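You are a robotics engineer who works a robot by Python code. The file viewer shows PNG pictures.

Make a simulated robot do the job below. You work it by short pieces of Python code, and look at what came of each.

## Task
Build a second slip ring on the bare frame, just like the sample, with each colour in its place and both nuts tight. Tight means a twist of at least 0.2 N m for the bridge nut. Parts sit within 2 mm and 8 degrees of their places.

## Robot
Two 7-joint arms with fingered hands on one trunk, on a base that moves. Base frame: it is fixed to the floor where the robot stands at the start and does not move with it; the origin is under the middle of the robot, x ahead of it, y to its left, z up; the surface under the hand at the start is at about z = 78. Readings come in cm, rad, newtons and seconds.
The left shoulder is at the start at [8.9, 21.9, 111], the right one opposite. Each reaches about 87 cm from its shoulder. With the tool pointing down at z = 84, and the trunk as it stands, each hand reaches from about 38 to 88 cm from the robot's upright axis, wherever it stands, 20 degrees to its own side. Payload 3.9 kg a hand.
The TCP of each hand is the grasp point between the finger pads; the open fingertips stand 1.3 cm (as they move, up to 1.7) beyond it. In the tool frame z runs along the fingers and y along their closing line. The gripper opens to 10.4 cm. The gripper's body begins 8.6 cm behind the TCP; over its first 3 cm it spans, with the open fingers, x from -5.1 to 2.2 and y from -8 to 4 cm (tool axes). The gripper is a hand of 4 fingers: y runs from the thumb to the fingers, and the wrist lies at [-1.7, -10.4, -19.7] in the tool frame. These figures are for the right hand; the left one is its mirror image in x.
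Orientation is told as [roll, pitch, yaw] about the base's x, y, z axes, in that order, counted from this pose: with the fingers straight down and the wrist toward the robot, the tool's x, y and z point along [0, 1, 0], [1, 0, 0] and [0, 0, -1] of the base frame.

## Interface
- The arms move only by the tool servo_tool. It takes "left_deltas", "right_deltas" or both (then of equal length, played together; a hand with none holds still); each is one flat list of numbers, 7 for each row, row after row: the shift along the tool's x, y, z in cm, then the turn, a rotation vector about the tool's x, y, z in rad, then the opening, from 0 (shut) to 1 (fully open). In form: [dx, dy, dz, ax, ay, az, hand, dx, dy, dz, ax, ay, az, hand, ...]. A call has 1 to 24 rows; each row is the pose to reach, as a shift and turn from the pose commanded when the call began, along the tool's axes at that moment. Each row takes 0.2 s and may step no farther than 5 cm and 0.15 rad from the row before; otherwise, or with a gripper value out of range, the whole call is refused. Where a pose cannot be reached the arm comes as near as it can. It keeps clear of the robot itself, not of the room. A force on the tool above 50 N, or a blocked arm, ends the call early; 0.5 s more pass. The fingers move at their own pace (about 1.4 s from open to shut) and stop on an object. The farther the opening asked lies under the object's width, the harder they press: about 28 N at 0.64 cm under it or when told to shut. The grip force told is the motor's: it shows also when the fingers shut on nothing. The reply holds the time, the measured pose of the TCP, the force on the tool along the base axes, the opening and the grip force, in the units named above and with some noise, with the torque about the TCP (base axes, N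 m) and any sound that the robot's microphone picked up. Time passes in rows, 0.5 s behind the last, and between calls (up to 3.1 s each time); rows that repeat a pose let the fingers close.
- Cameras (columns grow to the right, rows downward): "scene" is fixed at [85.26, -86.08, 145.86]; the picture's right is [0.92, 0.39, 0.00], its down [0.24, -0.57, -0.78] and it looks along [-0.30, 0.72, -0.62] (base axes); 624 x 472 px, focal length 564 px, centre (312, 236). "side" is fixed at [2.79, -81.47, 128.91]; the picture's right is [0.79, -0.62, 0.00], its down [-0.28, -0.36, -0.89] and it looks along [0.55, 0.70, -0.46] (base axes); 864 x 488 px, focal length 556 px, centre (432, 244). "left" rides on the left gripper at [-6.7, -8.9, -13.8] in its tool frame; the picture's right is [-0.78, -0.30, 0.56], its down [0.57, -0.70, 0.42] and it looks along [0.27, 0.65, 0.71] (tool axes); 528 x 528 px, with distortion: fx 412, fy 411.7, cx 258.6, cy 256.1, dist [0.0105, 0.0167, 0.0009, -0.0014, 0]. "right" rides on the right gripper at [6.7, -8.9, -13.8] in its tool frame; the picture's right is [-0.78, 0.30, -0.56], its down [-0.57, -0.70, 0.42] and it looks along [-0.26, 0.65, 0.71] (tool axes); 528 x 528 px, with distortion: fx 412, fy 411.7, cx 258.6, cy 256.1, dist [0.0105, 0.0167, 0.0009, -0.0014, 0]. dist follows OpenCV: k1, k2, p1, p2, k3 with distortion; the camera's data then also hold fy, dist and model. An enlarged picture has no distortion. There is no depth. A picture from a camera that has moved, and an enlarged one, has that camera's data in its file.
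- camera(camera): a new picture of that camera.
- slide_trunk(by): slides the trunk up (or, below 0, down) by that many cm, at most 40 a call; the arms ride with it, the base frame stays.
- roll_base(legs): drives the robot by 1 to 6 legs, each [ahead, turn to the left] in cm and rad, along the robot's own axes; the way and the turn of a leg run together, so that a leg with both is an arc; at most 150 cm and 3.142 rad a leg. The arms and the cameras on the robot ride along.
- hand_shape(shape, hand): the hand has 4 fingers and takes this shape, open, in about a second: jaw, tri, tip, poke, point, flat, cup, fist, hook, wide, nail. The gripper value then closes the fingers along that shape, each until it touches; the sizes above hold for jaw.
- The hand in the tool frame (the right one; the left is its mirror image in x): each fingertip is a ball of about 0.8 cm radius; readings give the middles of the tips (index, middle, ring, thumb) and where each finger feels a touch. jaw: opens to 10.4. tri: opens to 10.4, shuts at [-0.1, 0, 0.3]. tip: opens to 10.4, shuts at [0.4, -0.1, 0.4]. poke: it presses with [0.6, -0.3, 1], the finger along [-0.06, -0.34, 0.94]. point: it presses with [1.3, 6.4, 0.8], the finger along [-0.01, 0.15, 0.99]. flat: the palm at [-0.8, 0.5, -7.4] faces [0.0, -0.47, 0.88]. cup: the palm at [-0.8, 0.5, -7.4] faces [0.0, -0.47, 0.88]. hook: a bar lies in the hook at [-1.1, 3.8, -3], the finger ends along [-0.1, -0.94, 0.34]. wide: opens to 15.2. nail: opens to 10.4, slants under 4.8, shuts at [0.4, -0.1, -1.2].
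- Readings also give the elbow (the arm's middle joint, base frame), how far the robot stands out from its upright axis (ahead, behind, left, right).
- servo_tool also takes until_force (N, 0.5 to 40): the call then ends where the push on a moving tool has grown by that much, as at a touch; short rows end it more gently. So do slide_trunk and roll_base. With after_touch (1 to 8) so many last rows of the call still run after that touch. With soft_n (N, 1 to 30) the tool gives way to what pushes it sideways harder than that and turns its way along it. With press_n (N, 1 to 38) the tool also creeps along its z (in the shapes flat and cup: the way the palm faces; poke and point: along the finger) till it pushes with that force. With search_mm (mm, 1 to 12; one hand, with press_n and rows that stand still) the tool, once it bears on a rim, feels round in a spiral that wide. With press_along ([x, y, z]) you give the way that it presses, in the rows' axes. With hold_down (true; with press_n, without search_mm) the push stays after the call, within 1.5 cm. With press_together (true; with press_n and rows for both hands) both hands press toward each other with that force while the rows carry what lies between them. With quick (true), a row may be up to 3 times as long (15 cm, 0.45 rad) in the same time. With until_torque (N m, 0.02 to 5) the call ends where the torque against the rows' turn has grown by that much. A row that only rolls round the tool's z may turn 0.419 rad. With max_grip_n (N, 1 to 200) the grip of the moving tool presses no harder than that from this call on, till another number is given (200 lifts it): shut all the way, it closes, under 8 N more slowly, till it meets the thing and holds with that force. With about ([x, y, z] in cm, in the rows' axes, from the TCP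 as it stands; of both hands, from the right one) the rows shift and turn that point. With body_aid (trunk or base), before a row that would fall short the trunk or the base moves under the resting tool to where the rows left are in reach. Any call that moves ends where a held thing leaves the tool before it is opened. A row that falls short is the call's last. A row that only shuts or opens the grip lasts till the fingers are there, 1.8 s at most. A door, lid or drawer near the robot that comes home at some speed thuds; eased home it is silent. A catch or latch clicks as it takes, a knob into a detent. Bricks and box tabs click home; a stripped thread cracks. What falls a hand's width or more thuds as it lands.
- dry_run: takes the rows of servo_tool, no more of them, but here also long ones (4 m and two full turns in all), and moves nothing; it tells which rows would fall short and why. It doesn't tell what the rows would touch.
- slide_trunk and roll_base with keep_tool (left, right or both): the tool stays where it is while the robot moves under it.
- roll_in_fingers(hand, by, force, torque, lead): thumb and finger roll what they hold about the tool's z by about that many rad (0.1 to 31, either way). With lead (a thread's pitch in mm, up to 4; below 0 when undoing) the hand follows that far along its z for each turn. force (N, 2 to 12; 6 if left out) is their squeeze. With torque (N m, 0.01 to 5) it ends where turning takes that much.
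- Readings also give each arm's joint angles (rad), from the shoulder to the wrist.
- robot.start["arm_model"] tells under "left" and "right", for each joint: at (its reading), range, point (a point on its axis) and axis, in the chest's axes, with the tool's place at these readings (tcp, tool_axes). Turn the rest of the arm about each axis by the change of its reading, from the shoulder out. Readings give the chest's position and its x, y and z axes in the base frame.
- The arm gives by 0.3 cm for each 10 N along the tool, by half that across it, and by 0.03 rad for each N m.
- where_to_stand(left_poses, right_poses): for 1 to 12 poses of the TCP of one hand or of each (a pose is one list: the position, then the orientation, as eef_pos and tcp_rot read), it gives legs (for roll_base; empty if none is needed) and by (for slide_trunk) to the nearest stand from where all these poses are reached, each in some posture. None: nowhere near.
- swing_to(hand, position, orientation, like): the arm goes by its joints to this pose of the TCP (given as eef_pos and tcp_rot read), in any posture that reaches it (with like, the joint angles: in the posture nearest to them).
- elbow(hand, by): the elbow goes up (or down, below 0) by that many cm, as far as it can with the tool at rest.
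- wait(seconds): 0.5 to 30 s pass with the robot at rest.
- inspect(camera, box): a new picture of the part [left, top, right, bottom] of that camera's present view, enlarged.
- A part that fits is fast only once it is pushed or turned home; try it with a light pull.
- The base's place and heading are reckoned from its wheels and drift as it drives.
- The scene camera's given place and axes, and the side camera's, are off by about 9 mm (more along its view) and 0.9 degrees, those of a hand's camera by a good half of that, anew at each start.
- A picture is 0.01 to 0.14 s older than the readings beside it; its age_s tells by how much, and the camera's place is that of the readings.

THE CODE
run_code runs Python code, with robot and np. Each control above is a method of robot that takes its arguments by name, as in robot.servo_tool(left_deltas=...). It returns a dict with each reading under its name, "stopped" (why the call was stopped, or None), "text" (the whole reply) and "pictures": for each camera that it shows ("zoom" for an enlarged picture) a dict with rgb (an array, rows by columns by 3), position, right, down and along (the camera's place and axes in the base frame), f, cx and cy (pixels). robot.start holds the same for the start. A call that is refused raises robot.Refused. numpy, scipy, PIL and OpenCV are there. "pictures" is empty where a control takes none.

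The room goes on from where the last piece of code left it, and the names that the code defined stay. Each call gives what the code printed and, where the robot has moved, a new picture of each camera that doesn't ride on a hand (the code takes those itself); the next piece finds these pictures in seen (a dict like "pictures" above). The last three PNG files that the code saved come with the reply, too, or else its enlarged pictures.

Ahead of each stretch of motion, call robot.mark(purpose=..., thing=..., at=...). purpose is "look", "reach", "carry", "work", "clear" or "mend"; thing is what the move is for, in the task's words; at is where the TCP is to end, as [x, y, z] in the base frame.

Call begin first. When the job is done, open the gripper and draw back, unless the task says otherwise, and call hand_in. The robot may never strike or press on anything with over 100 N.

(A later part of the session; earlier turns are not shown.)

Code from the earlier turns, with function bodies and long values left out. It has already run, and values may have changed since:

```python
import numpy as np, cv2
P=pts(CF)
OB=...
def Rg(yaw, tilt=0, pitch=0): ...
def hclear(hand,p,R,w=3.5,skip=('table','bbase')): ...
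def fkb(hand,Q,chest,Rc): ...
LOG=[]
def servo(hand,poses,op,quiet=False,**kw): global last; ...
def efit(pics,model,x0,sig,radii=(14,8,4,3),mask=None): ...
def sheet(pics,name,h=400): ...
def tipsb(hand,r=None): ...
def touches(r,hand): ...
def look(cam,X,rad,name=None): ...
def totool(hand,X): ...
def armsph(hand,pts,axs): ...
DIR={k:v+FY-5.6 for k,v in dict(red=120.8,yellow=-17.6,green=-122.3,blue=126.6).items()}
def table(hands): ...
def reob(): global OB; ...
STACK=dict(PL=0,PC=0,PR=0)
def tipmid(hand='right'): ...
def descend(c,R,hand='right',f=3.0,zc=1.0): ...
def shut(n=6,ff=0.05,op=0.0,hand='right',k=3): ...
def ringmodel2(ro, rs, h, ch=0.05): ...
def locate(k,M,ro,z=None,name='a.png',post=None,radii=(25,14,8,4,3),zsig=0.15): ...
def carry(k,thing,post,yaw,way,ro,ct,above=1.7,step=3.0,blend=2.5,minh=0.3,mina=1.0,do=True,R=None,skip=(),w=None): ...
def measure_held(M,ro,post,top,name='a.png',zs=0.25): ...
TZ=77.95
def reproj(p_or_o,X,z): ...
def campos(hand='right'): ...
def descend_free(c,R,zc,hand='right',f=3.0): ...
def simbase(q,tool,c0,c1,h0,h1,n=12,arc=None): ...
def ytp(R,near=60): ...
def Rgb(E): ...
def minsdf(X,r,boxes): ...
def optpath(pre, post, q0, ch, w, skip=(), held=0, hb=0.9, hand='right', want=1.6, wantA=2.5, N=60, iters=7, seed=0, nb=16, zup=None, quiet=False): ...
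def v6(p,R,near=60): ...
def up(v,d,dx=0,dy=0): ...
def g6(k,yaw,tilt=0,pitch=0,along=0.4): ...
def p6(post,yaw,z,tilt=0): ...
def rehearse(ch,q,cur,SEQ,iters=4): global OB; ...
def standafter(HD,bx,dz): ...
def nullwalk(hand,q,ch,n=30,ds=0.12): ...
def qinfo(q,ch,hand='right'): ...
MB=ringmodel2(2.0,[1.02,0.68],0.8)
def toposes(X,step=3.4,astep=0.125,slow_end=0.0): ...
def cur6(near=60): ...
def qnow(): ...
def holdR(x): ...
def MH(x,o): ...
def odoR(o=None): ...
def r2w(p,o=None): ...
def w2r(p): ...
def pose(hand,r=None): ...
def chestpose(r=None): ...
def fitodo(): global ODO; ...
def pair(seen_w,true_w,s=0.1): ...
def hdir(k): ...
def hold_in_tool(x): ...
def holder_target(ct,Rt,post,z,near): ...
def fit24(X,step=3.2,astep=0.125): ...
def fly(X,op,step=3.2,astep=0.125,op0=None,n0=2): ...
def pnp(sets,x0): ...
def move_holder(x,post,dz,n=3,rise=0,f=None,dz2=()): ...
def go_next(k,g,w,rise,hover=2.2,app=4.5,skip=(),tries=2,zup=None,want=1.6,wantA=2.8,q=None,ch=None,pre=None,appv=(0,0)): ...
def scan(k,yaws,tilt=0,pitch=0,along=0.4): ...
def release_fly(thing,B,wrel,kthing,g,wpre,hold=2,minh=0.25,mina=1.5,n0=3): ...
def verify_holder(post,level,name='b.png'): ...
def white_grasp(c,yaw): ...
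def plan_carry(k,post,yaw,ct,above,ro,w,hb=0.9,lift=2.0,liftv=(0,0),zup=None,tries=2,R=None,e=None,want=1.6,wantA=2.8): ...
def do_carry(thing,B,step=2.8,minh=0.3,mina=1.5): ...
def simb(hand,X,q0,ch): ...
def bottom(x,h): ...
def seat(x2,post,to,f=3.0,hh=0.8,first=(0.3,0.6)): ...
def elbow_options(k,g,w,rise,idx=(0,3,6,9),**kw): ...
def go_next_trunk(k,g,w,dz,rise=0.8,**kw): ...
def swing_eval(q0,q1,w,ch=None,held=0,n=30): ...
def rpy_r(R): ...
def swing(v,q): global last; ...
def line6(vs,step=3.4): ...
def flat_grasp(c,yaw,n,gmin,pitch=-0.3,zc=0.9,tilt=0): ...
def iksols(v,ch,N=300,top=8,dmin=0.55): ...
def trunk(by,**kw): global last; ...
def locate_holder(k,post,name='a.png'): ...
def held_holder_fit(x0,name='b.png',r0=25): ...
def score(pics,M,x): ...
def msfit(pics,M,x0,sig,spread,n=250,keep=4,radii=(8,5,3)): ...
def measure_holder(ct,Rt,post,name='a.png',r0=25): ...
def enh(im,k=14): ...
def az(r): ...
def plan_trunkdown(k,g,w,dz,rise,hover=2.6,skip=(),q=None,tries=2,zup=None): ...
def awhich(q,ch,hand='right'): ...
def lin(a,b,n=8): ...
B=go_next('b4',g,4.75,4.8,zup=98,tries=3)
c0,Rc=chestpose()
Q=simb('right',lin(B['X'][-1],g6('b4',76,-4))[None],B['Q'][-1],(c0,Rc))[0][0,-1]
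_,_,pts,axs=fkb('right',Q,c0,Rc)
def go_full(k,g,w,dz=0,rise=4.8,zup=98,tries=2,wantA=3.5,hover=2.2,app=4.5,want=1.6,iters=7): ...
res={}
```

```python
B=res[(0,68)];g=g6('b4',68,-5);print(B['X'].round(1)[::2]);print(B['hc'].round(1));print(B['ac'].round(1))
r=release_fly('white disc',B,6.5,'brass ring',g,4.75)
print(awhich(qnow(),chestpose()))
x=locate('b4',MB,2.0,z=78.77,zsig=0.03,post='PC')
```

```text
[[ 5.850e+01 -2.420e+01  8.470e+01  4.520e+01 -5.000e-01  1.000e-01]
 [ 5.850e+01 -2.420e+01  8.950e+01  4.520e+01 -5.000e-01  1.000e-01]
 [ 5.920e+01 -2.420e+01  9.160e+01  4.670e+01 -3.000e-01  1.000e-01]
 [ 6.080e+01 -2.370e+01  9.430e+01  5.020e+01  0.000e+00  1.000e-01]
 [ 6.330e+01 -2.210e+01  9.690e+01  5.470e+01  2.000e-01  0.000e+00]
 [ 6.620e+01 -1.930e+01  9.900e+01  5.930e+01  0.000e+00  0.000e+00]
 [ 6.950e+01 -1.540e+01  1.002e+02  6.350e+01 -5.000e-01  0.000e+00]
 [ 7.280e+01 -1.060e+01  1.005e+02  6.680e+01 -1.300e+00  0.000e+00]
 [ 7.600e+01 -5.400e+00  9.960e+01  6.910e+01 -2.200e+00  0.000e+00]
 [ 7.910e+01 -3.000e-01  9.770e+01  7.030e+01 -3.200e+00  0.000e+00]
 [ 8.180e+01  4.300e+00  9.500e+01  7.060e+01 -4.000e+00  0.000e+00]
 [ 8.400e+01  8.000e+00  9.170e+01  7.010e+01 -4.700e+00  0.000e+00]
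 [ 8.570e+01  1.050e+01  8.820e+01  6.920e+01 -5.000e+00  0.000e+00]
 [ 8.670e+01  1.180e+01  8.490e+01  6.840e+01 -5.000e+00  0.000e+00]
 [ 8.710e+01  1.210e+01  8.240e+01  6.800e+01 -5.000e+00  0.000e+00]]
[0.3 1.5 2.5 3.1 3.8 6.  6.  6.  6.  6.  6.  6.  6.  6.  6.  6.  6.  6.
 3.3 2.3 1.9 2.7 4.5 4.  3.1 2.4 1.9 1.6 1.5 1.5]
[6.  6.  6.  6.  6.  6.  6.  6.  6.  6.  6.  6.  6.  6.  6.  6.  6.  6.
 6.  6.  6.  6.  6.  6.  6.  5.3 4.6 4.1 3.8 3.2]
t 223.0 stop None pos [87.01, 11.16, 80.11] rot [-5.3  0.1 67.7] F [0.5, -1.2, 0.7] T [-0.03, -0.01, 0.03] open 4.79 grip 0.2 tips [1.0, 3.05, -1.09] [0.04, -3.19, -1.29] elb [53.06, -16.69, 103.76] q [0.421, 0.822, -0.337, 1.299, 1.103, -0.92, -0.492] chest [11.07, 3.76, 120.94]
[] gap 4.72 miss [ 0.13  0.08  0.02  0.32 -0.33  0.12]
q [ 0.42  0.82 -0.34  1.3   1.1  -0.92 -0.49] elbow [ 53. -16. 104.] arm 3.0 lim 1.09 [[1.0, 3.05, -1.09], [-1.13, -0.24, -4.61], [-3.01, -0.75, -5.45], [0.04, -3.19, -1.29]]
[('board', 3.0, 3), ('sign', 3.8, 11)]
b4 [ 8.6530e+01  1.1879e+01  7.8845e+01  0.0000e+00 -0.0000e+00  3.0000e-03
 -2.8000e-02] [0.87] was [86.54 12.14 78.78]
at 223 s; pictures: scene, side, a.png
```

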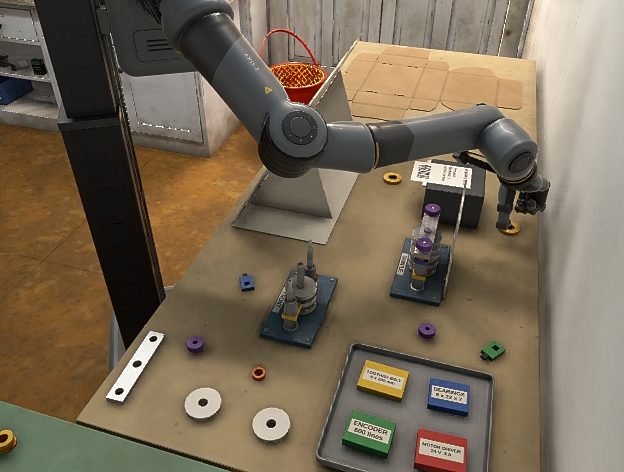

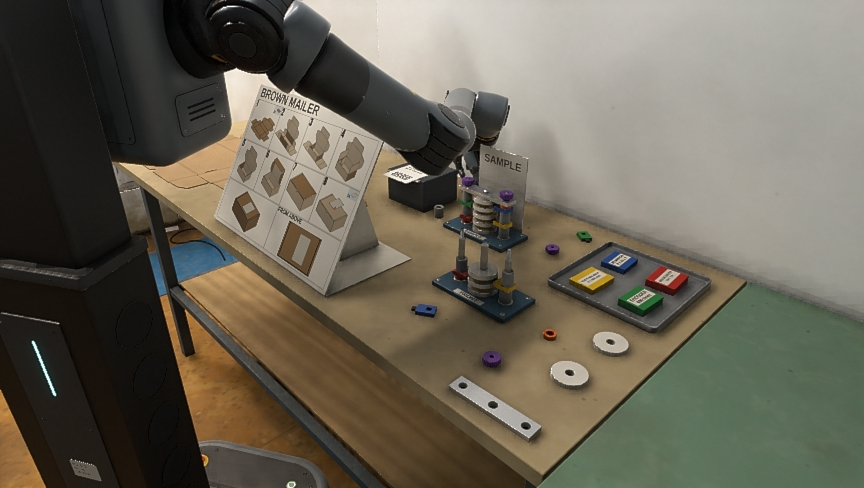

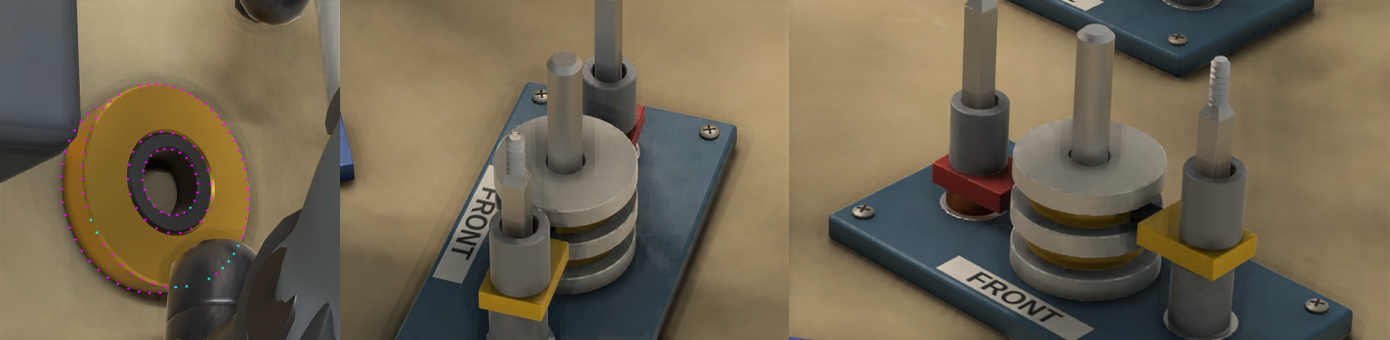

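```python
c=x[:3].copy()
flat_grasp(c,68,6,3.3,pitch=-0.8,tilt=-5)
print(tipsb('right').round(2),tipmid(),awhich(qnow(),chestpose()))
a=look('right',c,3.2);sheet([a],'a.png',340)
```

```text
t 225.2 stop stopped in row 8 (right hand): the force on the tool changed by as much as was asked; the commanded pose now lies on the row's line, as far along as the tool got pos [86.8, 10.83, 77.79] rot [-5.2 -0.8 67.2] F [-0.1, -0.2, 0.4] T [0.03, 0.01, -0.02] open 4.73 grip 0.1 tips [0.97, 3.04, -1.18] [0.04, -3.19, -1.29] elb [52.28, -16.91, 102.81] q [0.405, 0.794, -0.34, 1.255, 1.105, -0.867, -0.527] chest [11.04, 3.76, 120.94]
['right_touch: [[1.38, 2.54, -0.44], -, -, -]'] ball heights [0.97 1.08] off [-0.11  0.09]
t 226.8 stop None pos [86.67, 10.68, 77.71] rot [-5.2 -0.8 67.2] F [0.8, 0.4, 1.3] T [-0.02, 0.02, -0.01] open 3.53 grip 3.2 tips [0.93, 2.45, -1.21] [-0.01, -2.76, -1.21] elb [52.46, -16.52, 102.97] q [0.401, 0.796, -0.34, 1.258, 1.103, -0.867, -0.525] chest [11.05, 3.76, 120.94]
['right_touch: [[0.76, 1.9, -1.05], -, -, [0.01, -2.01, -1.04]]'] gap 3.69
[[86.86 14.32 78.87]
 [87.34 11.09 82.98]
 [88.89 10.1  83.88]
 [85.75  9.14 78.88]] (array([ 0.46 , -0.155, -1.21 ]), np.float64(3.694119379084684)) [('sign', 1.9, 11), ('board', 2.8, 3)]
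at 227 s; pictures: scene, side, a.png
```

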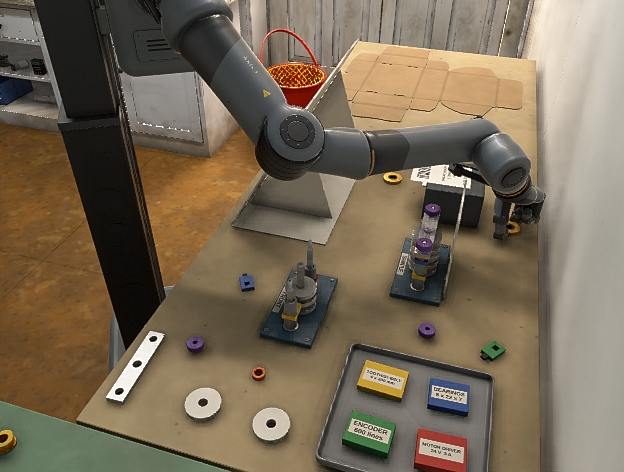

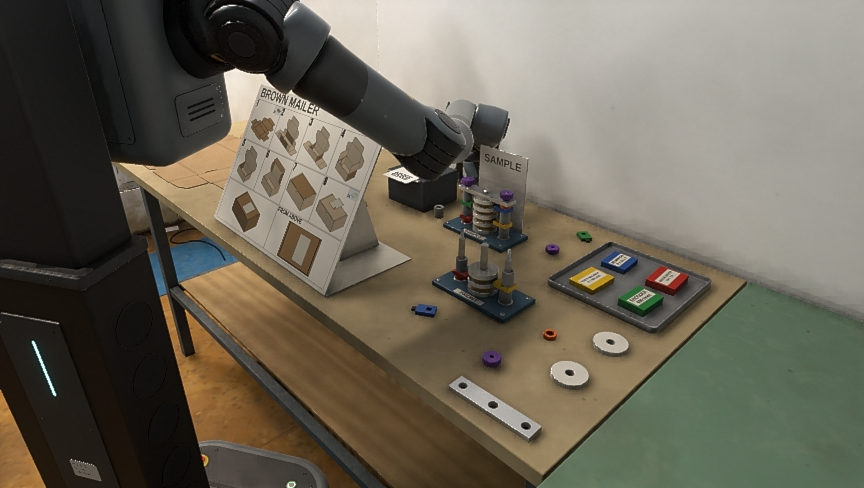

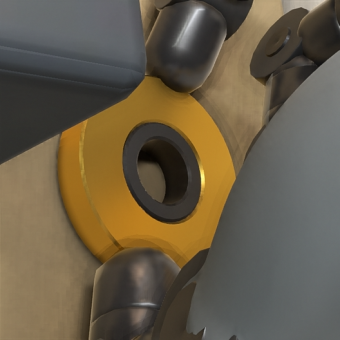

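```python
import re
o=[]
for t in LOG:
    m=re.search(r'right_grip_force\D+([\d.]+)',t) or re.search(r'right_grip\w*\D+([\d.]+)',t)
    o.append(t)
print(LOG[-1][:1500])
```

```text
time: 226.8
left_eef_pos: [49.82, 39.99, 120.11]
left_tcp_rot: [0.0, 0.001, 0.652]
left_contact_force: [0.1, 0.2, -0.4]
left_wrist_torque: [0.01, -0.01, 0.0]
left_opening: 10.35
left_gripper_force: 0.0
left_shape: jaw
left_fingertips: [[-1.26, 5.93, 0.28], [1.12, 6.01, 0.4], [3.57, 6.07, 0.01], [-0.04, -5.99, 0.11]]
left_joint angles: [1.21, 0.724, -0.613, 2.122, 0.963, -2.009, 1.229]
left_elbow: [18.62, 51.99, 118.37]
right_eef_pos: [86.67, 10.68, 77.71]
right_tcp_rot: [-0.09, -0.014, 1.172]
right_contact_force: [0.8, 0.4, 1.3]
right_wrist_torque: [-0.02, 0.02, -0.01]
right_opening: 3.53
right_gripper_force: 3.2
right_shape: nail
right_fingertips: [[0.93, 2.45, -1.21], [-1.1, -0.3, -5.2], [-2.99, -0.61, -5.93], [-0.01, -2.76, -1.21]]
right_touch: [[0.76, 1.9, -1.05], -, -, [0.01, -2.01, -1.04]]
right_joint angles: [0.401, 0.796, -0.34, 1.258, 1.103, -0.867, -0.525]
right_elbow: [52.46, -16.52, 102.97]
right joints allow a turn about the tool's z of: [2.443, -0.698]
trunk travel left (down, up): [-66.2, 27.8]
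robot x, y, heading: [10.98, 3.72, 0.657]
stands out: [69.6, 24.2, 41.4, 49.8]
chest position: [11.05, 3.76, 120.94]
chest axes: [[0.7947, 0.6069, 0.0], [-0.6069, 0.7947, 0.0], [0.0, 0.0, 1.0]]
at 227 s; pictures: none, as the robot has not moved
```

```python
for t in LOG:
    op=float(re.search(r'right_opening: ([\d.-]+)',t).group(1));gf=float(re.search(r'right_gripper_force: ([\d.-]+)',t).group(1));tm=re.search(r'time: ([\d.]+)',t).group(1)
    if 2.9<op<4.3 and gf>1: print(tm,op,gf,re.search(r'right_touch: (.*)',t).group(1) if 'right_touch' in t else '')
mid=tipmid()[0];ct=np.r_[mid[:2],-1.0]
Rp=Rg(45,-3,7);e=np.r_[np.r_[P['PC'][:2],P['PC'][2]+2.3]-Rp@ct,45,-3,7]
print(Rg(45,0,7)[:,1])
B=plan_carry('b4','PC',45,ct,2.2,2.0,3.6,lift=2.5,zup=99,e=e,tries=3)
print(B['X'].round(1)[::2]);print(B['hc'].round(1));print(B['ac'].round(1))
```

```text
20.8 4.09 7.0 [[0.72, 2.14, 0.63], [-0.89, 2.09, 0.61], -, [-0.01, -2.57, 0.48]]
21.8 3.28 7.6 [[0.55, 1.69, 0.63], [-0.92, 1.64, 0.54], -, [-0.61, -3.03, 1.26]]
23.5 3.26 8.2 [[0.5, 1.84, 0.75], [-0.92, 1.66, 0.58], -, [-0.62, -2.96, 1.14]]
48.1 3.44 6.1 [[0.92, 1.78, -1.08], -, -, [-0.01, -1.97, -1.16]]
49.1 3.45 6.3 [[0.91, 1.77, -1.08], -, -, [0.0, -2.0, -1.19]]
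51.3 3.24 6.1 [[0.89, 1.69, -0.78], -, -, [-0.12, -2.02, -0.56]]
53.6 3.24 5.8 [[0.88, 1.62, -0.8], -, -, [-0.15, -2.08, -0.49]]
141.6 3.42 6.3 [[0.89, 1.83, -1.2], -, -, [0.1, -1.97, -1.2]]
145.4 3.24 6.3 [[0.72, 1.78, -0.91], -, -, [-0.49, -1.9, -0.6]]
148.0 3.2 5.9 [[0.64, 1.75, -0.77], -, -, [-0.39, -1.86, -0.48]]
226.8 3.53 3.2 [[0.76, 1.9, -1.05], -, -, [0.01, -2.01, -1.04]]
[ 0.70183611  0.70183611 -0.12186934]
hand start 1.8 mid 1.6 end 1.4 | arm 1.8@0/29 | lim 0.09 j4 | err 0.0 | zmax 96 | q [-0.89  0.37  0.82  2.4   1.15 -1.35 -0.54]
hand start 1.8 mid 1.9 end 1.4 | arm 1.8@0/29 | lim 0.09 j4 | err 0.0 | zmax 97 | q [-0.89  0.37  0.82  2.4   1.15 -1.35 -0.54]
hand start 1.8 mid 1.5 end 1.4 | arm 1.8@0/29 | lim 0.09 j4 | err 0.0 | zmax 97 | q [-0.89  0.37  0.82  2.4   1.15 -1.35 -0.54]
down q [-0.87  0.33  0.71  2.32  1.05 -1.26 -0.61] elbow [ 18. -30. 103.] arm 12.7 lim 0.19 rows [24]
[[ 86.9  11.7  77.7  67.7  -5.2  -0.8]
 [ 86.9  11.5  81.2  67.5  -5.   -0.8]
 [ 86.5  10.4  84.3  66.4  -4.3  -0.5]
 [ 85.7   8.1  88.   64.9  -3.   -0.1]
 [ 84.4   4.8  91.5  63.2  -1.5   0.6]
 [ 82.6   0.7  94.2  61.6  -0.1   1.4]
 [ 80.2  -4.   96.   60.    1.1   2.2]
 [ 77.4  -8.7  96.7  58.4   1.8   3.1]
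 [ 74.1 -13.2  96.6  56.6   2.    4. ]
 [ 70.5 -17.2  95.7  54.4   1.6   4.8]
 [ 66.8 -20.4  94.4  52.    0.7   5.6]
 [ 63.4 -22.6  92.9  49.4  -0.6   6.2]
 [ 60.5 -23.9  91.6  46.9  -1.9   6.7]
 [ 58.8 -24.3  90.5  45.3  -2.9   7. ]
 [ 58.5 -24.3  88.9  45.   -3.    7. ]]
[1.8 1.8 1.9 2.  2.2 2.6 3.1 3.7 3.3 2.1 1.5 1.5 1.7 2.1 2.3 2.9 3.6 4.8
 6.  6.  6.  6.  6.  5.  4.1 3.5 2.9 2.5 1.4]
[1.8 3.4 3.7 4.1 4.9 5.8 6.  6.  6.  6.  6.  6.  6.  6.  6.  6.  6.  6.
 6.  6.  6.  6.  6.  6.  6.  6.  6.  6.  6. ]
at 227 s; pictures: none, as the robot has not moved
```

```python
robot.mark(purpose='carry',thing='brass ring',at=[float(v) for v in w2r(B['e'][:3]-[0,0,4])])
h,Rh=pose('right')
r=servo('right',[(h,Rh),(h+[0,0,0.3],Rh),(h+[0,0,0.9],Rh),(h+[0,0,1.7],Rh)],0.0,max_grip_n=6.5);print(touches(r,'right'),tipmid())
a=look('right',c+[0,0,1.7],3.2);sheet([a],'a.png',340)
```

```text
t 228.2 stop stopped in row 4 (right hand): the held thing left the tool; the commanded pose is now the measured one pos [86.99, 10.69, 79.02] rot [-5.2 -0.7 67.2] F [0.0, -0.2, -0.2] T [0.02, 0.01, 0.02] open 2.32 grip 0.1 tips [0.89, 1.65, -1.2] [0.15, -2.07, -1.31] elb [52.82, -17.04, 103.21] q [0.401, 0.815, -0.33, 1.29, 1.105, -0.892, -0.506] chest [11.08, 3.77, 120.94]
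[] (array([ 0.52 , -0.21 , -1.255]), np.float64(2.1944828369621066))
at 229 s; pictures: scene, side, a.png
```

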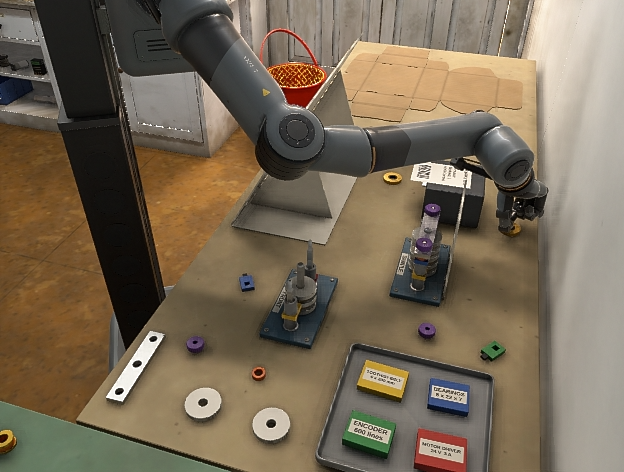

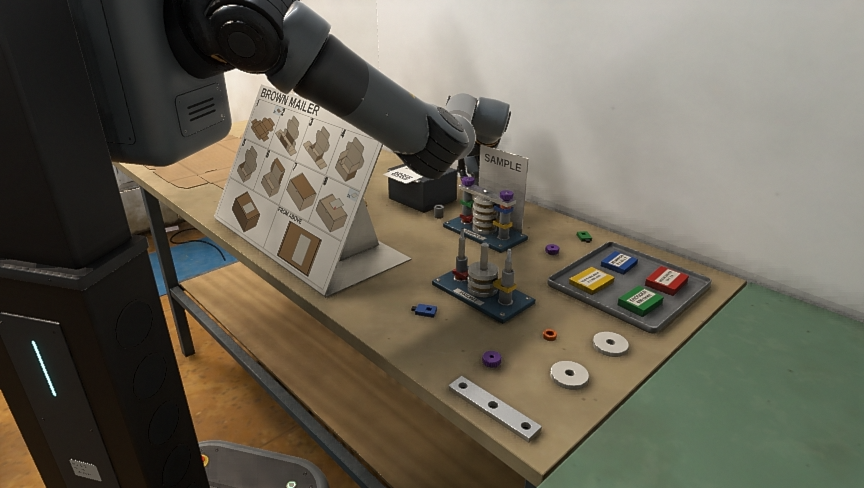

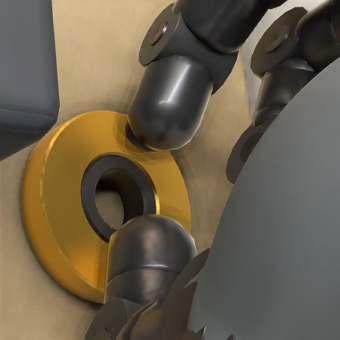

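```python
for i,t in enumerate(LOG):
    tm=float(re.search(r'time: ([\d.]+)',t).group(1))
    if 44<tm<52 or 138<tm<146 or tm>224:
        print(tm,[re.search(k+r': (.*)',t).group(1) for k in('right_eef_pos','right_tcp_rot','right_contact_force','right_opening','right_gripper_force')],np.array(eval(re.search(r'right_fingertips: (.*)',t).group(1)))[[0,3]].tolist(),re.search(r'right_touch: (.*)',t).group(1) if 'right_touch' in t else '')
P['b4'][:2]=c[:2]
x=locate('b4',MB,2.0,z=78.77,zsig=0.03)
```

```text
44.2 ['[70.97, -20.74, 80.18]', '[-0.004, -0.011, 0.145]', '[0.4, 0.7, 0.8]', '4.72', '0.1'] [[1.04, 3.01, -1.17], [0.11, -3.28, -1.3]] 
46.4 ['[71.09, -21.12, 77.66]', '[-0.005, -0.009, 0.135]', '[-0.4, 0.8, 0.9]', '4.71', '0.0'] [[1.04, 3.01, -1.17], [0.11, -3.28, -1.3]] [-, -, -, [0.57, -2.81, -0.42]]
48.1 ['[71.0, -21.13, 77.59]', '[-0.005, -0.01, 0.135]', '[-0.7, -0.3, 2.9]', '3.44', '6.1'] [[0.9, 2.38, -1.17], [-0.01, -2.73, -1.28]] [[0.92, 1.78, -1.08], -, -, [-0.01, -1.97, -1.16]]
49.1 ['[71.01, -20.95, 79.46]', '[-0.005, -0.009, 0.135]', '[-0.4, -0.8, -1.6]', '3.45', '6.3'] [[0.95, 2.44, -1.12], [-0.01, -2.73, -1.28]] [[0.91, 1.77, -1.08], -, -, [0.0, -2.0, -1.19]]
51.3 ['[58.57, -24.55, 88.19]', '[0.008, -0.008, 0.543]', '[-0.1, -0.7, -0.1]', '3.24', '6.1'] [[0.91, 2.25, -1.26], [-0.02, -2.71, -1.31]] [[0.89, 1.69, -0.78], -, -, [-0.12, -2.02, -0.56]]
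139.9 ['[60.67, 9.57, 77.65]', '[0.004, -0.007, 2.118]', '[-0.2, 0.2, 0.0]', '4.62', '0.0'] [[0.95, 3.0, -1.22], [0.07, -3.26, -1.27]] [-, -, -, [0.55, -2.69, -0.32]]
141.6 ['[60.69, 9.7, 77.6]', '[0.004, -0.007, 2.118]', '[-0.4, 0.3, 1.0]', '3.42', '6.3'] [[0.83, 2.29, -1.24], [-0.02, -2.7, -1.27]] [[0.89, 1.83, -1.2], -, -, [0.1, -1.97, -1.2]]
145.4 ['[58.04, -24.97, 88.62]', '[-0.001, -0.014, 0.898]', '[-0.3, 0.2, -0.7]', '3.24', '6.3'] [[0.83, 2.29, -1.24], [-0.02, -2.6, -1.28]] [[0.72, 1.78, -0.91], -, -, [-0.49, -1.9, -0.6]]
225.2 ['[86.8, 10.83, 77.79]', '[-0.09, -0.014, 1.172]', '[-0.1, -0.2, 0.4]', '4.73', '0.1'] [[0.97, 3.04, -1.18], [0.04, -3.19, -1.29]] [[1.38, 2.54, -0.44], -, -, -]
226.8 ['[86.67, 10.68, 77.71]', '[-0.09, -0.014, 1.172]', '[0.8, 0.4, 1.3]', '3.53', '3.2'] [[0.93, 2.45, -1.21], [-0.01, -2.76, -1.21]] [[0.76, 1.9, -1.05], -, -, [0.01, -2.01, -1.04]]
228.2 ['[86.99, 10.69, 79.02]', '[-0.09, -0.012, 1.172]', '[0.0, -0.2, -0.2]', '2.32', '0.1'] [[0.89, 1.65, -1.2], [0.15, -2.07, -1.31]] 
b4 [ 8.6721e+01  1.1786e+01  7.8750e+01 -0.0000e+00  0.0000e+00 -1.0000e-03
  1.7000e-02] [0.67] was [86.53 11.88 78.78]
at 229 s; pictures: a.png
```

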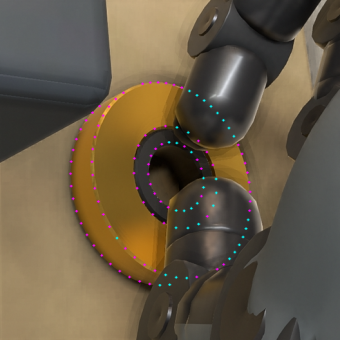

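```python
c=x[:3].copy();P['b4'][:2]=c[:2];Rr=Rg(69,-0.7,-0.8)
tgt=np.r_[c[:2],TZ+0.9]-Rr@[0.5,-0.08,-1.22];print(hclear('right',tgt,Rr,4.75,('table','b4')))
robot.mark(purpose='mend',thing='brass ring',at=[float(v) for v in w2r(tgt)])
h,Rh=pose('right')
r=servo('right',[(h+[0,0,0.15],Rg(68,-3.5,-0.8)),(tgt+[0,0,1.6],Rg(68.5,-2,-0.8)),(tgt+[0,0,1.55],Rr)],4.75/10.4,until_force=3)
print(tipsb('right').round(2),tipmid(),awhich(qnow(),chestpose()))
assert tipmid()[1]>4.5 and not r['stopped']
r=descend(c,Rr,zc=0.9);hts=tipsb('right')[[0,3],2]-TZ;print(hts)
a=look('right',c,3.2);sheet([a],'a.png',340)
```

```text
(np.float64(0.9416911486457098), 'wall')
t 229.8 stop None pos [86.92, 10.66, 79.22] rot [-0.6 -0.8 68.4] F [0.4, 0.0, 0.1] T [0.05, -0.01, 0.01] open 4.74 grip 0.0 tips [0.95, 3.08, -1.2] [0.09, -3.19, -1.29] elb [53.65, -16.18, 103.89] q [0.447, 0.808, -0.309, 1.211, 1.22, -0.953, -0.592] chest [11.08, 3.76, 120.94]
[[87.34 14.86 80.45]
 [87.95 10.97 83.75]
 [89.61  9.94 84.62]
 [85.9   8.7  80.46]] (array([ 0.52 , -0.055, -1.245]), np.float64(4.729344357830437)) [('board', 2.3, 3), ('sign', 2.9, 11)]
t 231.7 stop stopped in row 7 (right hand): the force on the tool changed by as much as was asked; the commanded pose now lies on the row's line, as far along as the tool got pos [86.98, 10.74, 77.67] rot [-0.6 -0.8 68.3] F [0.9, 0.3, -0.7] T [-0.03, 0.02, 0.01] open 4.78 grip 0.0 tips [0.95, 3.08, -1.2] [0.09, -3.19, -1.29] elb [53.61, -15.46, 103.51] q [0.459, 0.784, -0.318, 1.155, 1.225, -0.93, -0.63] chest [11.05, 3.77, 120.94]
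['right_touch: [-, -, -, [0.6, -2.66, -0.46]]'] ball heights [0.95 0.96] off [-0.04  0.07]
[0.95344209 0.96425065]
at 232 s; pictures: scene, side, a.png
```

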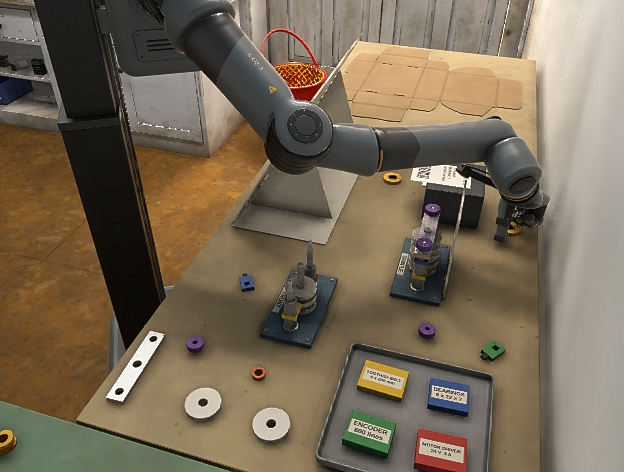

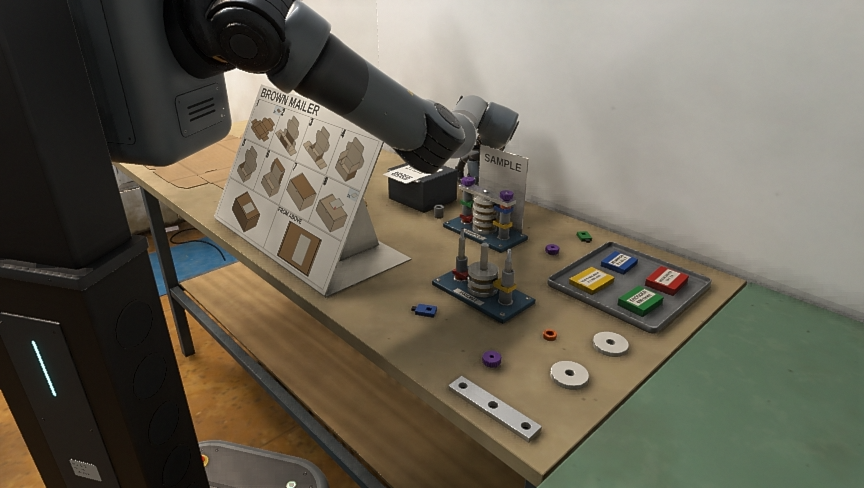

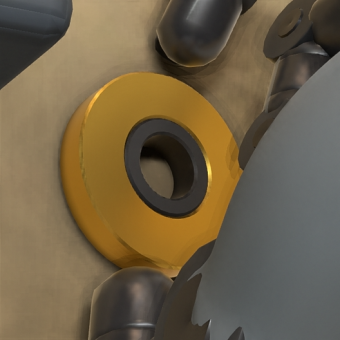

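```python
r=shut(6,ff=0.17);print(tipsb('right').round(2),r['right_gripper_force'],r['right_contact_force'])
a=look('right',c,3.2);sheet([a],'a.png',340)
```

```text
t 232.8 stop None pos [87.0, 10.51, 77.41] rot [-0.6 -0.8 68.3] F [-0.3, -1.5, 1.1] T [0.0, 0.05, 0.01] open 3.75 grip 6.4 tips [0.93, 2.38, -1.25] [0.13, -2.7, -1.42] elb [53.28, -15.47, 103.73] q [0.461, 0.782, -0.318, 1.148, 1.227, -0.929, -0.635] chest [11.04, 3.74, 120.94]
['right_touch: [[0.86, 1.88, -1.32], -, -, [0.28, -2.18, -1.08]]'] gap 3.55
[[87.2  14.05 78.68]
 [88.06 10.78 82.17]
 [89.66  9.75 83.08]
 [86.11  9.02 78.79]] 6.4 [-0.3, -1.5, 1.1]
at 233 s; pictures: scene, side, a.png
```

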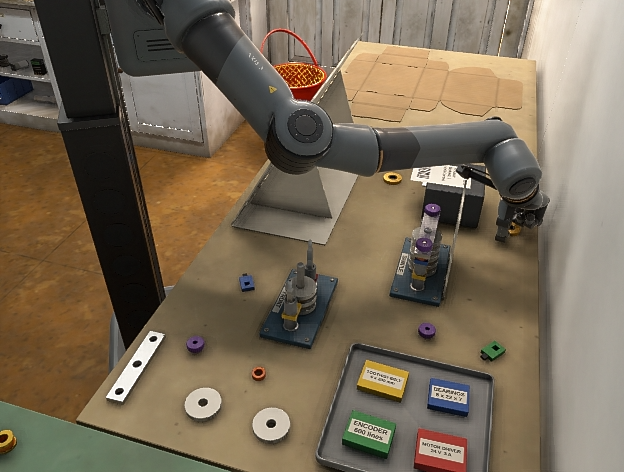

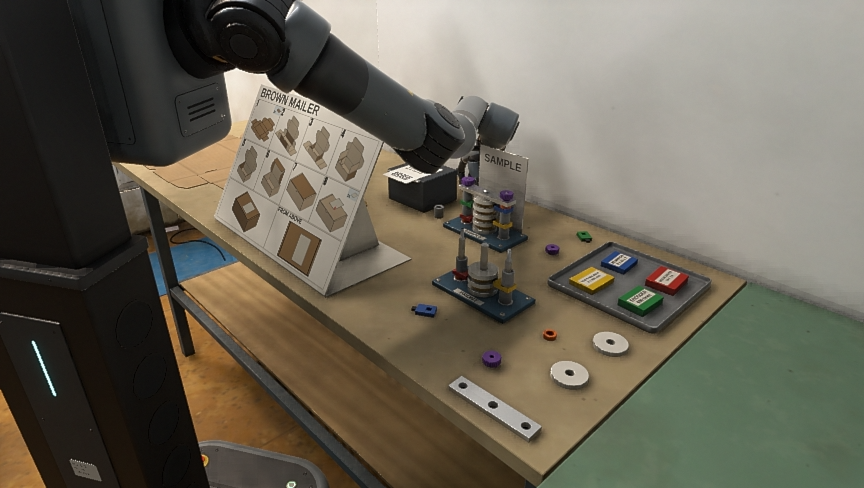

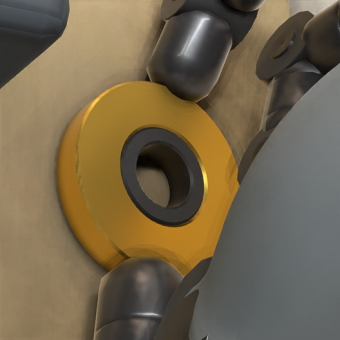

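```python
robot.mark(purpose='carry',thing='brass ring',at=[float(v) for v in w2r(B['e'][:3]-[0,0,4])])
h,Rh=pose('right')
r=servo('right',[(h+[0,0,z],Rh) for z in (0.4,1.1,1.9,2.6)],0.0);print(touches(r,'right'),tipmid())
a=look('right',c+[0,0,2.6],3.2)
x1,q=efit([a],MB,np.r_[c+[0,0,2.5],0,0,0,0],[.3,.3,.2,0.2,0.2,0.002,0.02],radii=(30,20,12,8,4,3));print(x1.round(3),q,totool('right',x1[:3]).round(2));sheet([a],'a.png',340)
mid=tipmid()[0];ct=np.r_[mid[:2],-1.0]
Rp=Rg(45,0,6);e=np.r_[np.r_[P['PC'][:2],P['PC'][2]+2.4]-Rp@ct,45,0,6]
B=plan_carry('b4','PC',45,ct,2.2,2.0,3.6,lift=0.8,zup=98,e=e,tries=3)
print(B['X'].round(1)[::2]);print(B['hc'].round(1));print(B['ac'].round(1))
```

```text
t 234.0 stop None pos [86.99, 10.65, 80.03] rot [-0.6 -0.8 68.3] F [0.9, -0.2, -2.1] T [-0.04, -0.01, 0.0] open 3.53 grip 6.1 tips [0.93, 2.38, -1.25] [-0.03, -2.7, -1.23] elb [53.73, -16.29, 104.27] q [0.447, 0.817, -0.3, 1.223, 1.22, -0.967, -0.583] chest [11.08, 3.76, 120.94]
['right_touch: [[0.88, 1.83, -1.23], -, -, [0.08, -2.1, -1.09]]'] (array([ 0.45, -0.16, -1.24]), np.float64(3.5699516438744374))
[ 8.6785e+01  1.1902e+01  8.0958e+01  5.7000e-02 -1.9000e-02 -0.0000e+00
 -2.2000e-02] [0.84] [ 0.49  0.1  -0.93]
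hand start 0.9 mid 1.2 end 1.5 | arm 2.4@0/29 | lim 0.12 j4 | err 0.0 | zmax 95 | q [-0.89  0.39  0.85  2.37  1.23 -1.36 -0.54]
hand start 0.9 mid 1.2 end 1.5 | arm 2.4@0/29 | lim 0.12 j4 | err 0.0 | zmax 97 | q [-0.89  0.39  0.85  2.37  1.23 -1.36 -0.54]
hand start 0.9 mid 1.1 end 1.5 | arm 2.4@0/29 | lim 0.12 j4 | err 0.0 | zmax 97 | q [-0.89  0.39  0.85  2.37  1.23 -1.36 -0.54]
down q [-0.87  0.35  0.73  2.29  1.14 -1.27 -0.62] elbow [ 19. -30. 103.] arm 12.5 lim 0.22 rows [23]
[[ 87.2  11.6  80.   68.9  -0.6  -0.8]
 [ 86.9  11.6  82.   68.9  -0.6  -0.8]
 [ 85.2  11.2  84.9  68.9  -1.   -0.6]
 [ 82.7  10.1  87.9  68.8  -1.6  -0.1]
 [ 80.1   8.2  90.7  68.1  -2.2   0.4]
 [ 77.7   5.4  92.8  66.8  -2.7   1.1]
 [ 75.5   1.8  94.2  64.9  -2.9   1.8]
 [ 73.4  -2.5  94.9  62.4  -2.9   2.6]
 [ 71.3  -7.1  94.9  59.4  -2.7   3.4]
 [ 68.9 -11.7  94.4  56.   -2.2   4.1]
 [ 66.3 -16.1  93.7  52.6  -1.6   4.8]
 [ 63.4 -19.8  92.8  49.3  -1.    5.3]
 [ 60.7 -22.6  91.8  46.8  -0.4   5.7]
 [ 58.8 -24.1  90.8  45.2  -0.1   6. ]
 [ 58.5 -24.3  89.   45.    0.    6. ]]
[0.9 0.9 1.2 2.  2.  1.5 2.5 4.  3.6 2.4 1.5 1.8 1.7 1.8 3.  3.5 4.1 4.9
 5.9 6.  6.  6.  6.  4.5 3.9 3.7 3.3 2.6 1.5]
[2.4 2.7 3.2 4.1 4.9 5.6 6.  6.  6.  6.  6.  6.  6.  6.  6.  6.  6.  6.
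 6.  6.  6.  6.  6.  6.  6.  6.  6.  6.  6. ]
at 234 s; pictures: scene, side, a.png
```

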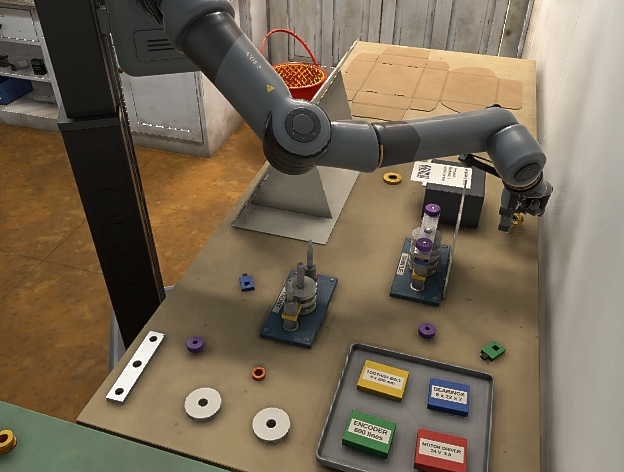

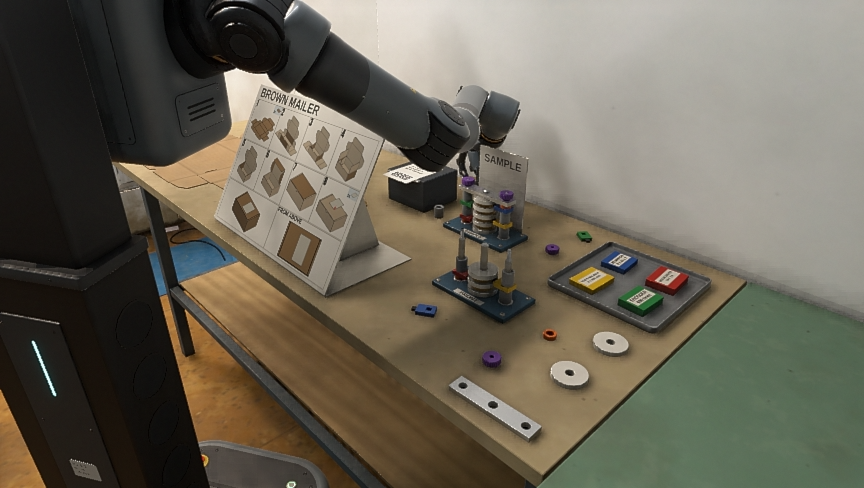

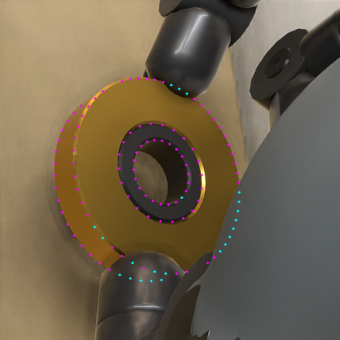

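```python
B=plan_carry('b4','PC',45,ct,2.2,2.0,3.6,lift=0.8,zup=99,e=e,tries=3,want=2.4)
print(B['hc'].round(1),B['X'][:,2].max())
assert B['hc'][6:-2].min()>1.6
r=do_carry('brass ring',B)
x1,x2=measure_held(MB,2.0,'PC',-0.4)
```

```text
hand start 0.9 mid 1.2 end 1.5 | arm 2.4@0/29 | lim 0.12 j4 | err 0.0 | zmax 98 | q [-0.89  0.39  0.85  2.37  1.23 -1.36 -0.54]
hand start 0.9 mid 1.3 end 1.5 | arm 2.4@0/29 | lim 0.12 j4 | err 0.0 | zmax 101 | q [-0.89  0.39  0.85  2.37  1.23 -1.36 -0.54]
hand start 0.9 mid 1.2 end 1.5 | arm 2.4@0/29 | lim 0.12 j4 | err 0.0 | zmax 98 | q [-0.89  0.39  0.85  2.37  1.23 -1.36 -0.54]
down q [-0.87  0.35  0.73  2.29  1.14 -1.27 -0.62] elbow [ 19. -30. 103.] arm 12.5 lim 0.22 rows [22]
[0.9 0.9 1.3 2.1 2.6 4.1 4.  2.3 2.4 3.4 6.  6.  6.  6.  6.  6.  6.  6.
 6.  6.  6.  6.  6.  6.  4.8 4.1 3.4 2.6 1.5] 100.55118168366879
t 238.9 stop None pos [58.04, -24.99, 88.88] rot [ 0.   6.1 44.4] F [-0.5, -0.2, -0.6] T [-0.01, -0.01, 0.0] open 3.38 grip 5.5 tips [0.93, 2.38, -1.25] [0.01, -2.57, -1.26] elb [18.55, -31.25, 104.22] q [-0.881, 0.38, 0.848, 2.37, 1.222, -1.368, -0.55] chest [11.05, 3.75, 120.93]
['right_touch: [[0.84, 1.76, -1.02], -, -, [0.03, -2.0, -0.5]]'] gap 3.43 miss [ 0.11 -0.   -0.08 -0.01  0.    0.07]
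hand  [ 5.8377e+01 -2.3835e+01  8.9611e+01  3.3000e-02 -2.1000e-02  0.0000e+00
 -2.6000e-02] [0.81] tool [ 0.5   0.06 -0.74] offset [0.22 0.17]
fixed [ 5.8108e+01 -2.4058e+01  8.9766e+01  2.8000e-02 -1.5000e-02  0.0000e+00
  2.1000e-02] [0.79, 0.78] offset [-0.07 -0.06]
at 239 s; pictures: scene, side, a.png
```

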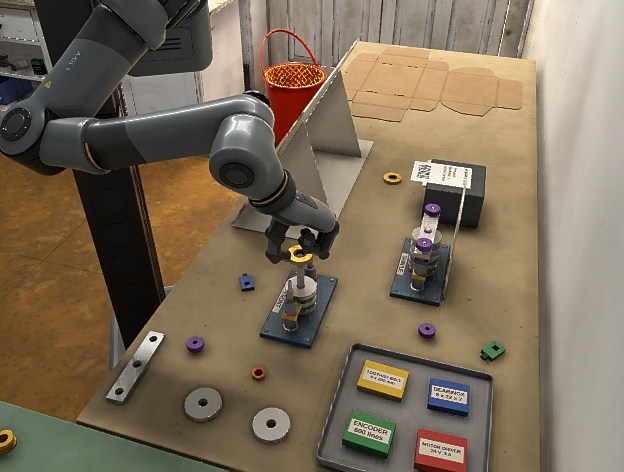

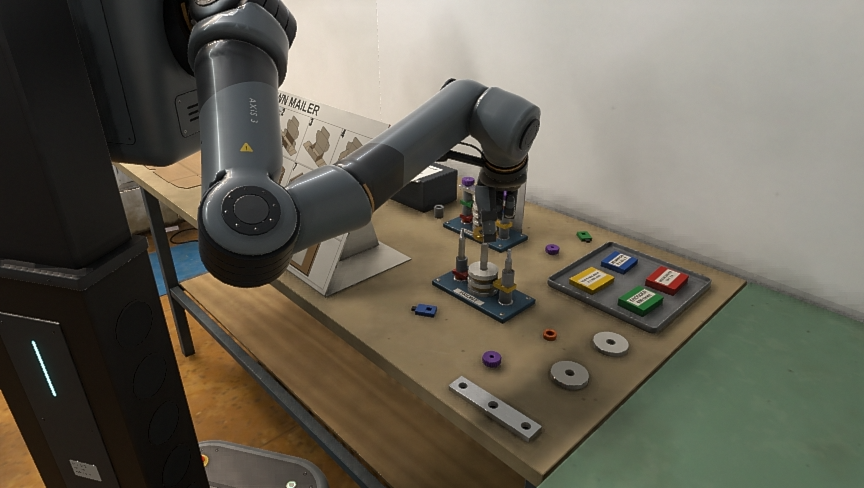

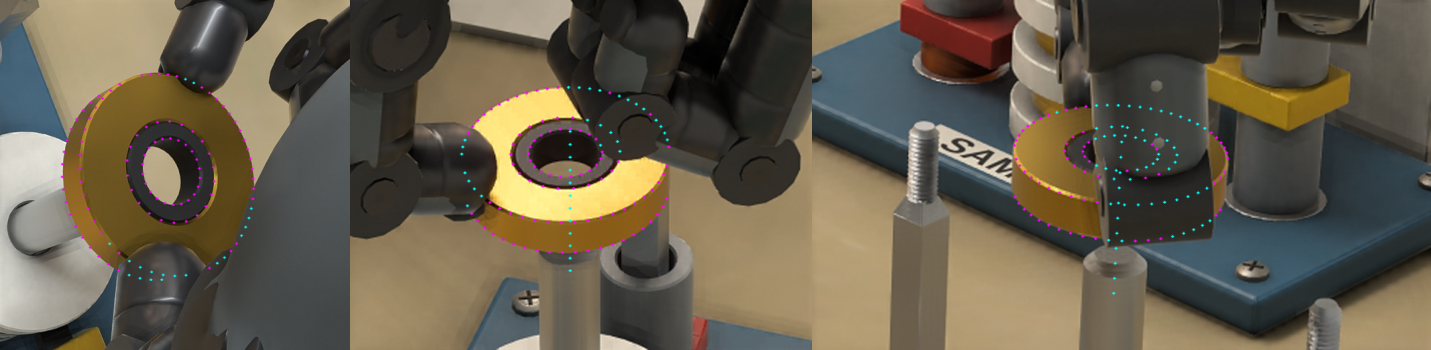

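```python
h,Rh=pose('right');robot.mark(purpose='carry',thing='brass ring',at=[float(v) for v in w2r(h+[0,0,-4.3])])
r=seat(x2,'PC',85.4,first=(0.3,0.7))
sheet([look('right',np.r_[P['PC'][:2],85.5],3.8),look('scene',np.r_[P['PC'][:2],84.5],5),look('side',np.r_[P['PC'][:2],84.5],5)],'a.png',360)
STACK['PC']=4.8;TF=reob()
```

```text
t 241.4 stop None pos [58.17, -24.92, 84.57] rot [-0.9  7.4 44.4] F [-0.4, 0.3, -0.8] T [-0.02, 0.02, -0.01] open 3.37 grip 5.7 tips [0.93, 2.38, -1.25] [0.01, -2.57, -1.26] elb [18.16, -30.69, 103.14] q [-0.869, 0.358, 0.733, 2.311, 1.108, -1.293, -0.588] chest [11.07, 3.75, 120.93]
['right_touch: [[1.0, 1.77, -1.0], -, -, [-0.03, -2.05, -0.46]]'] went down 4.31
at 241 s; pictures: scene, side, a.png
```

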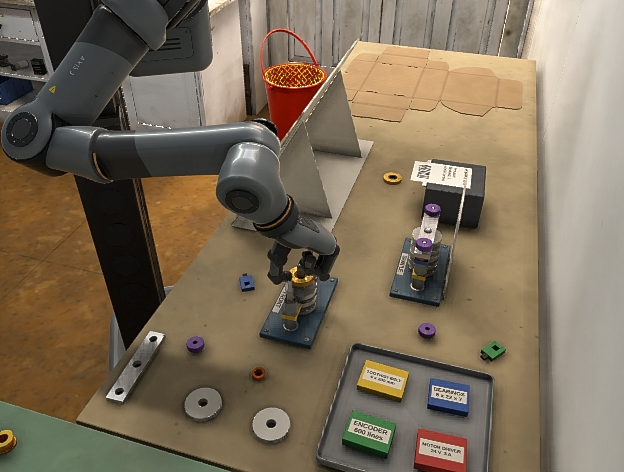

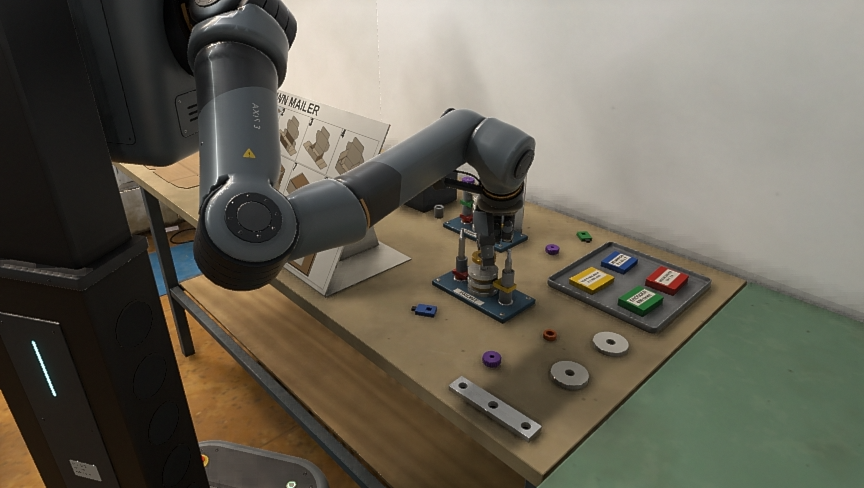

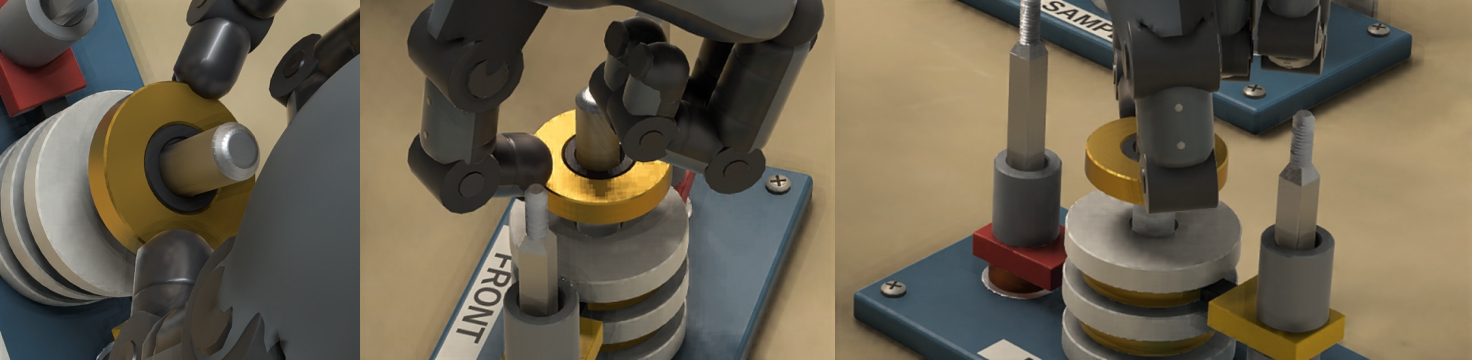

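```python
print(DIR,P['green'])
for al in (0.65,0.9): scan('green',range(-56,-20,4),0,0,al)
for tl in (-5,5): scan('green',range(-56,-20,4),tl,0,0.65)
scan('green',range(120,160,4),0,0,0.65)
for pt in (-6,6): scan('green',range(-56,-20,4),0,pt,0.65)
```

```text
{'red': np.float64(122.35629268994363), 'yellow': np.float64(-16.902877016507386), 'green': np.float64(-121.84541142900498), 'blue': np.float64(127.05458857099501)} [ 88.98811435 -20.38544417  78.77853213]
green -56:-0.5sign -52:-0.5sign -48:-0.4sign -44:-0.0sign -40:0.4sign -36:0.9sign -32:1.0tray -28:1.0tray -24:1.0tray
green -56:-0.5sign -52:-0.5sign -48:-0.3sign -44:0.1sign -40:0.5sign -36:1.0tray -32:0.9tray -28:0.9tray -24:0.9tray
green -56:0.3sign -52:-0.1sign -48:-0.3sign -44:-0.3sign -40:-0.2sign -36:0.1sign -32:0.4sign -28:0.9sign -24:1.3tray
green -56:-0.8sign -52:-0.4sign -48:0.1sign -44:0.6sign -40:0.7tray -36:0.6tray -32:0.6tray -28:0.6tray -24:0.6tray
green 120:-1.5wall 124:-2.0wall 128:-2.6wall 132:-3.1wall 136:-3.6wall 140:-4.0wall 144:-4.4wall 148:-4.7wall 152:-5.0wall 156:-5.3wall
green -56:-2.2sign -52:-2.3sign -48:-2.2sign -44:-1.8sign -40:-1.1sign -36:-0.4sign -32:0.4sign -28:0.9sign -24:0.2sign
green -56:1.0tray -52:0.9tray -48:0.8tray -44:0.8tray -40:0.8tray -36:0.7tray -32:0.7tray -28:0.7tray -24:0.7tray
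at 241 s; pictures: none, as the robot has not moved
```

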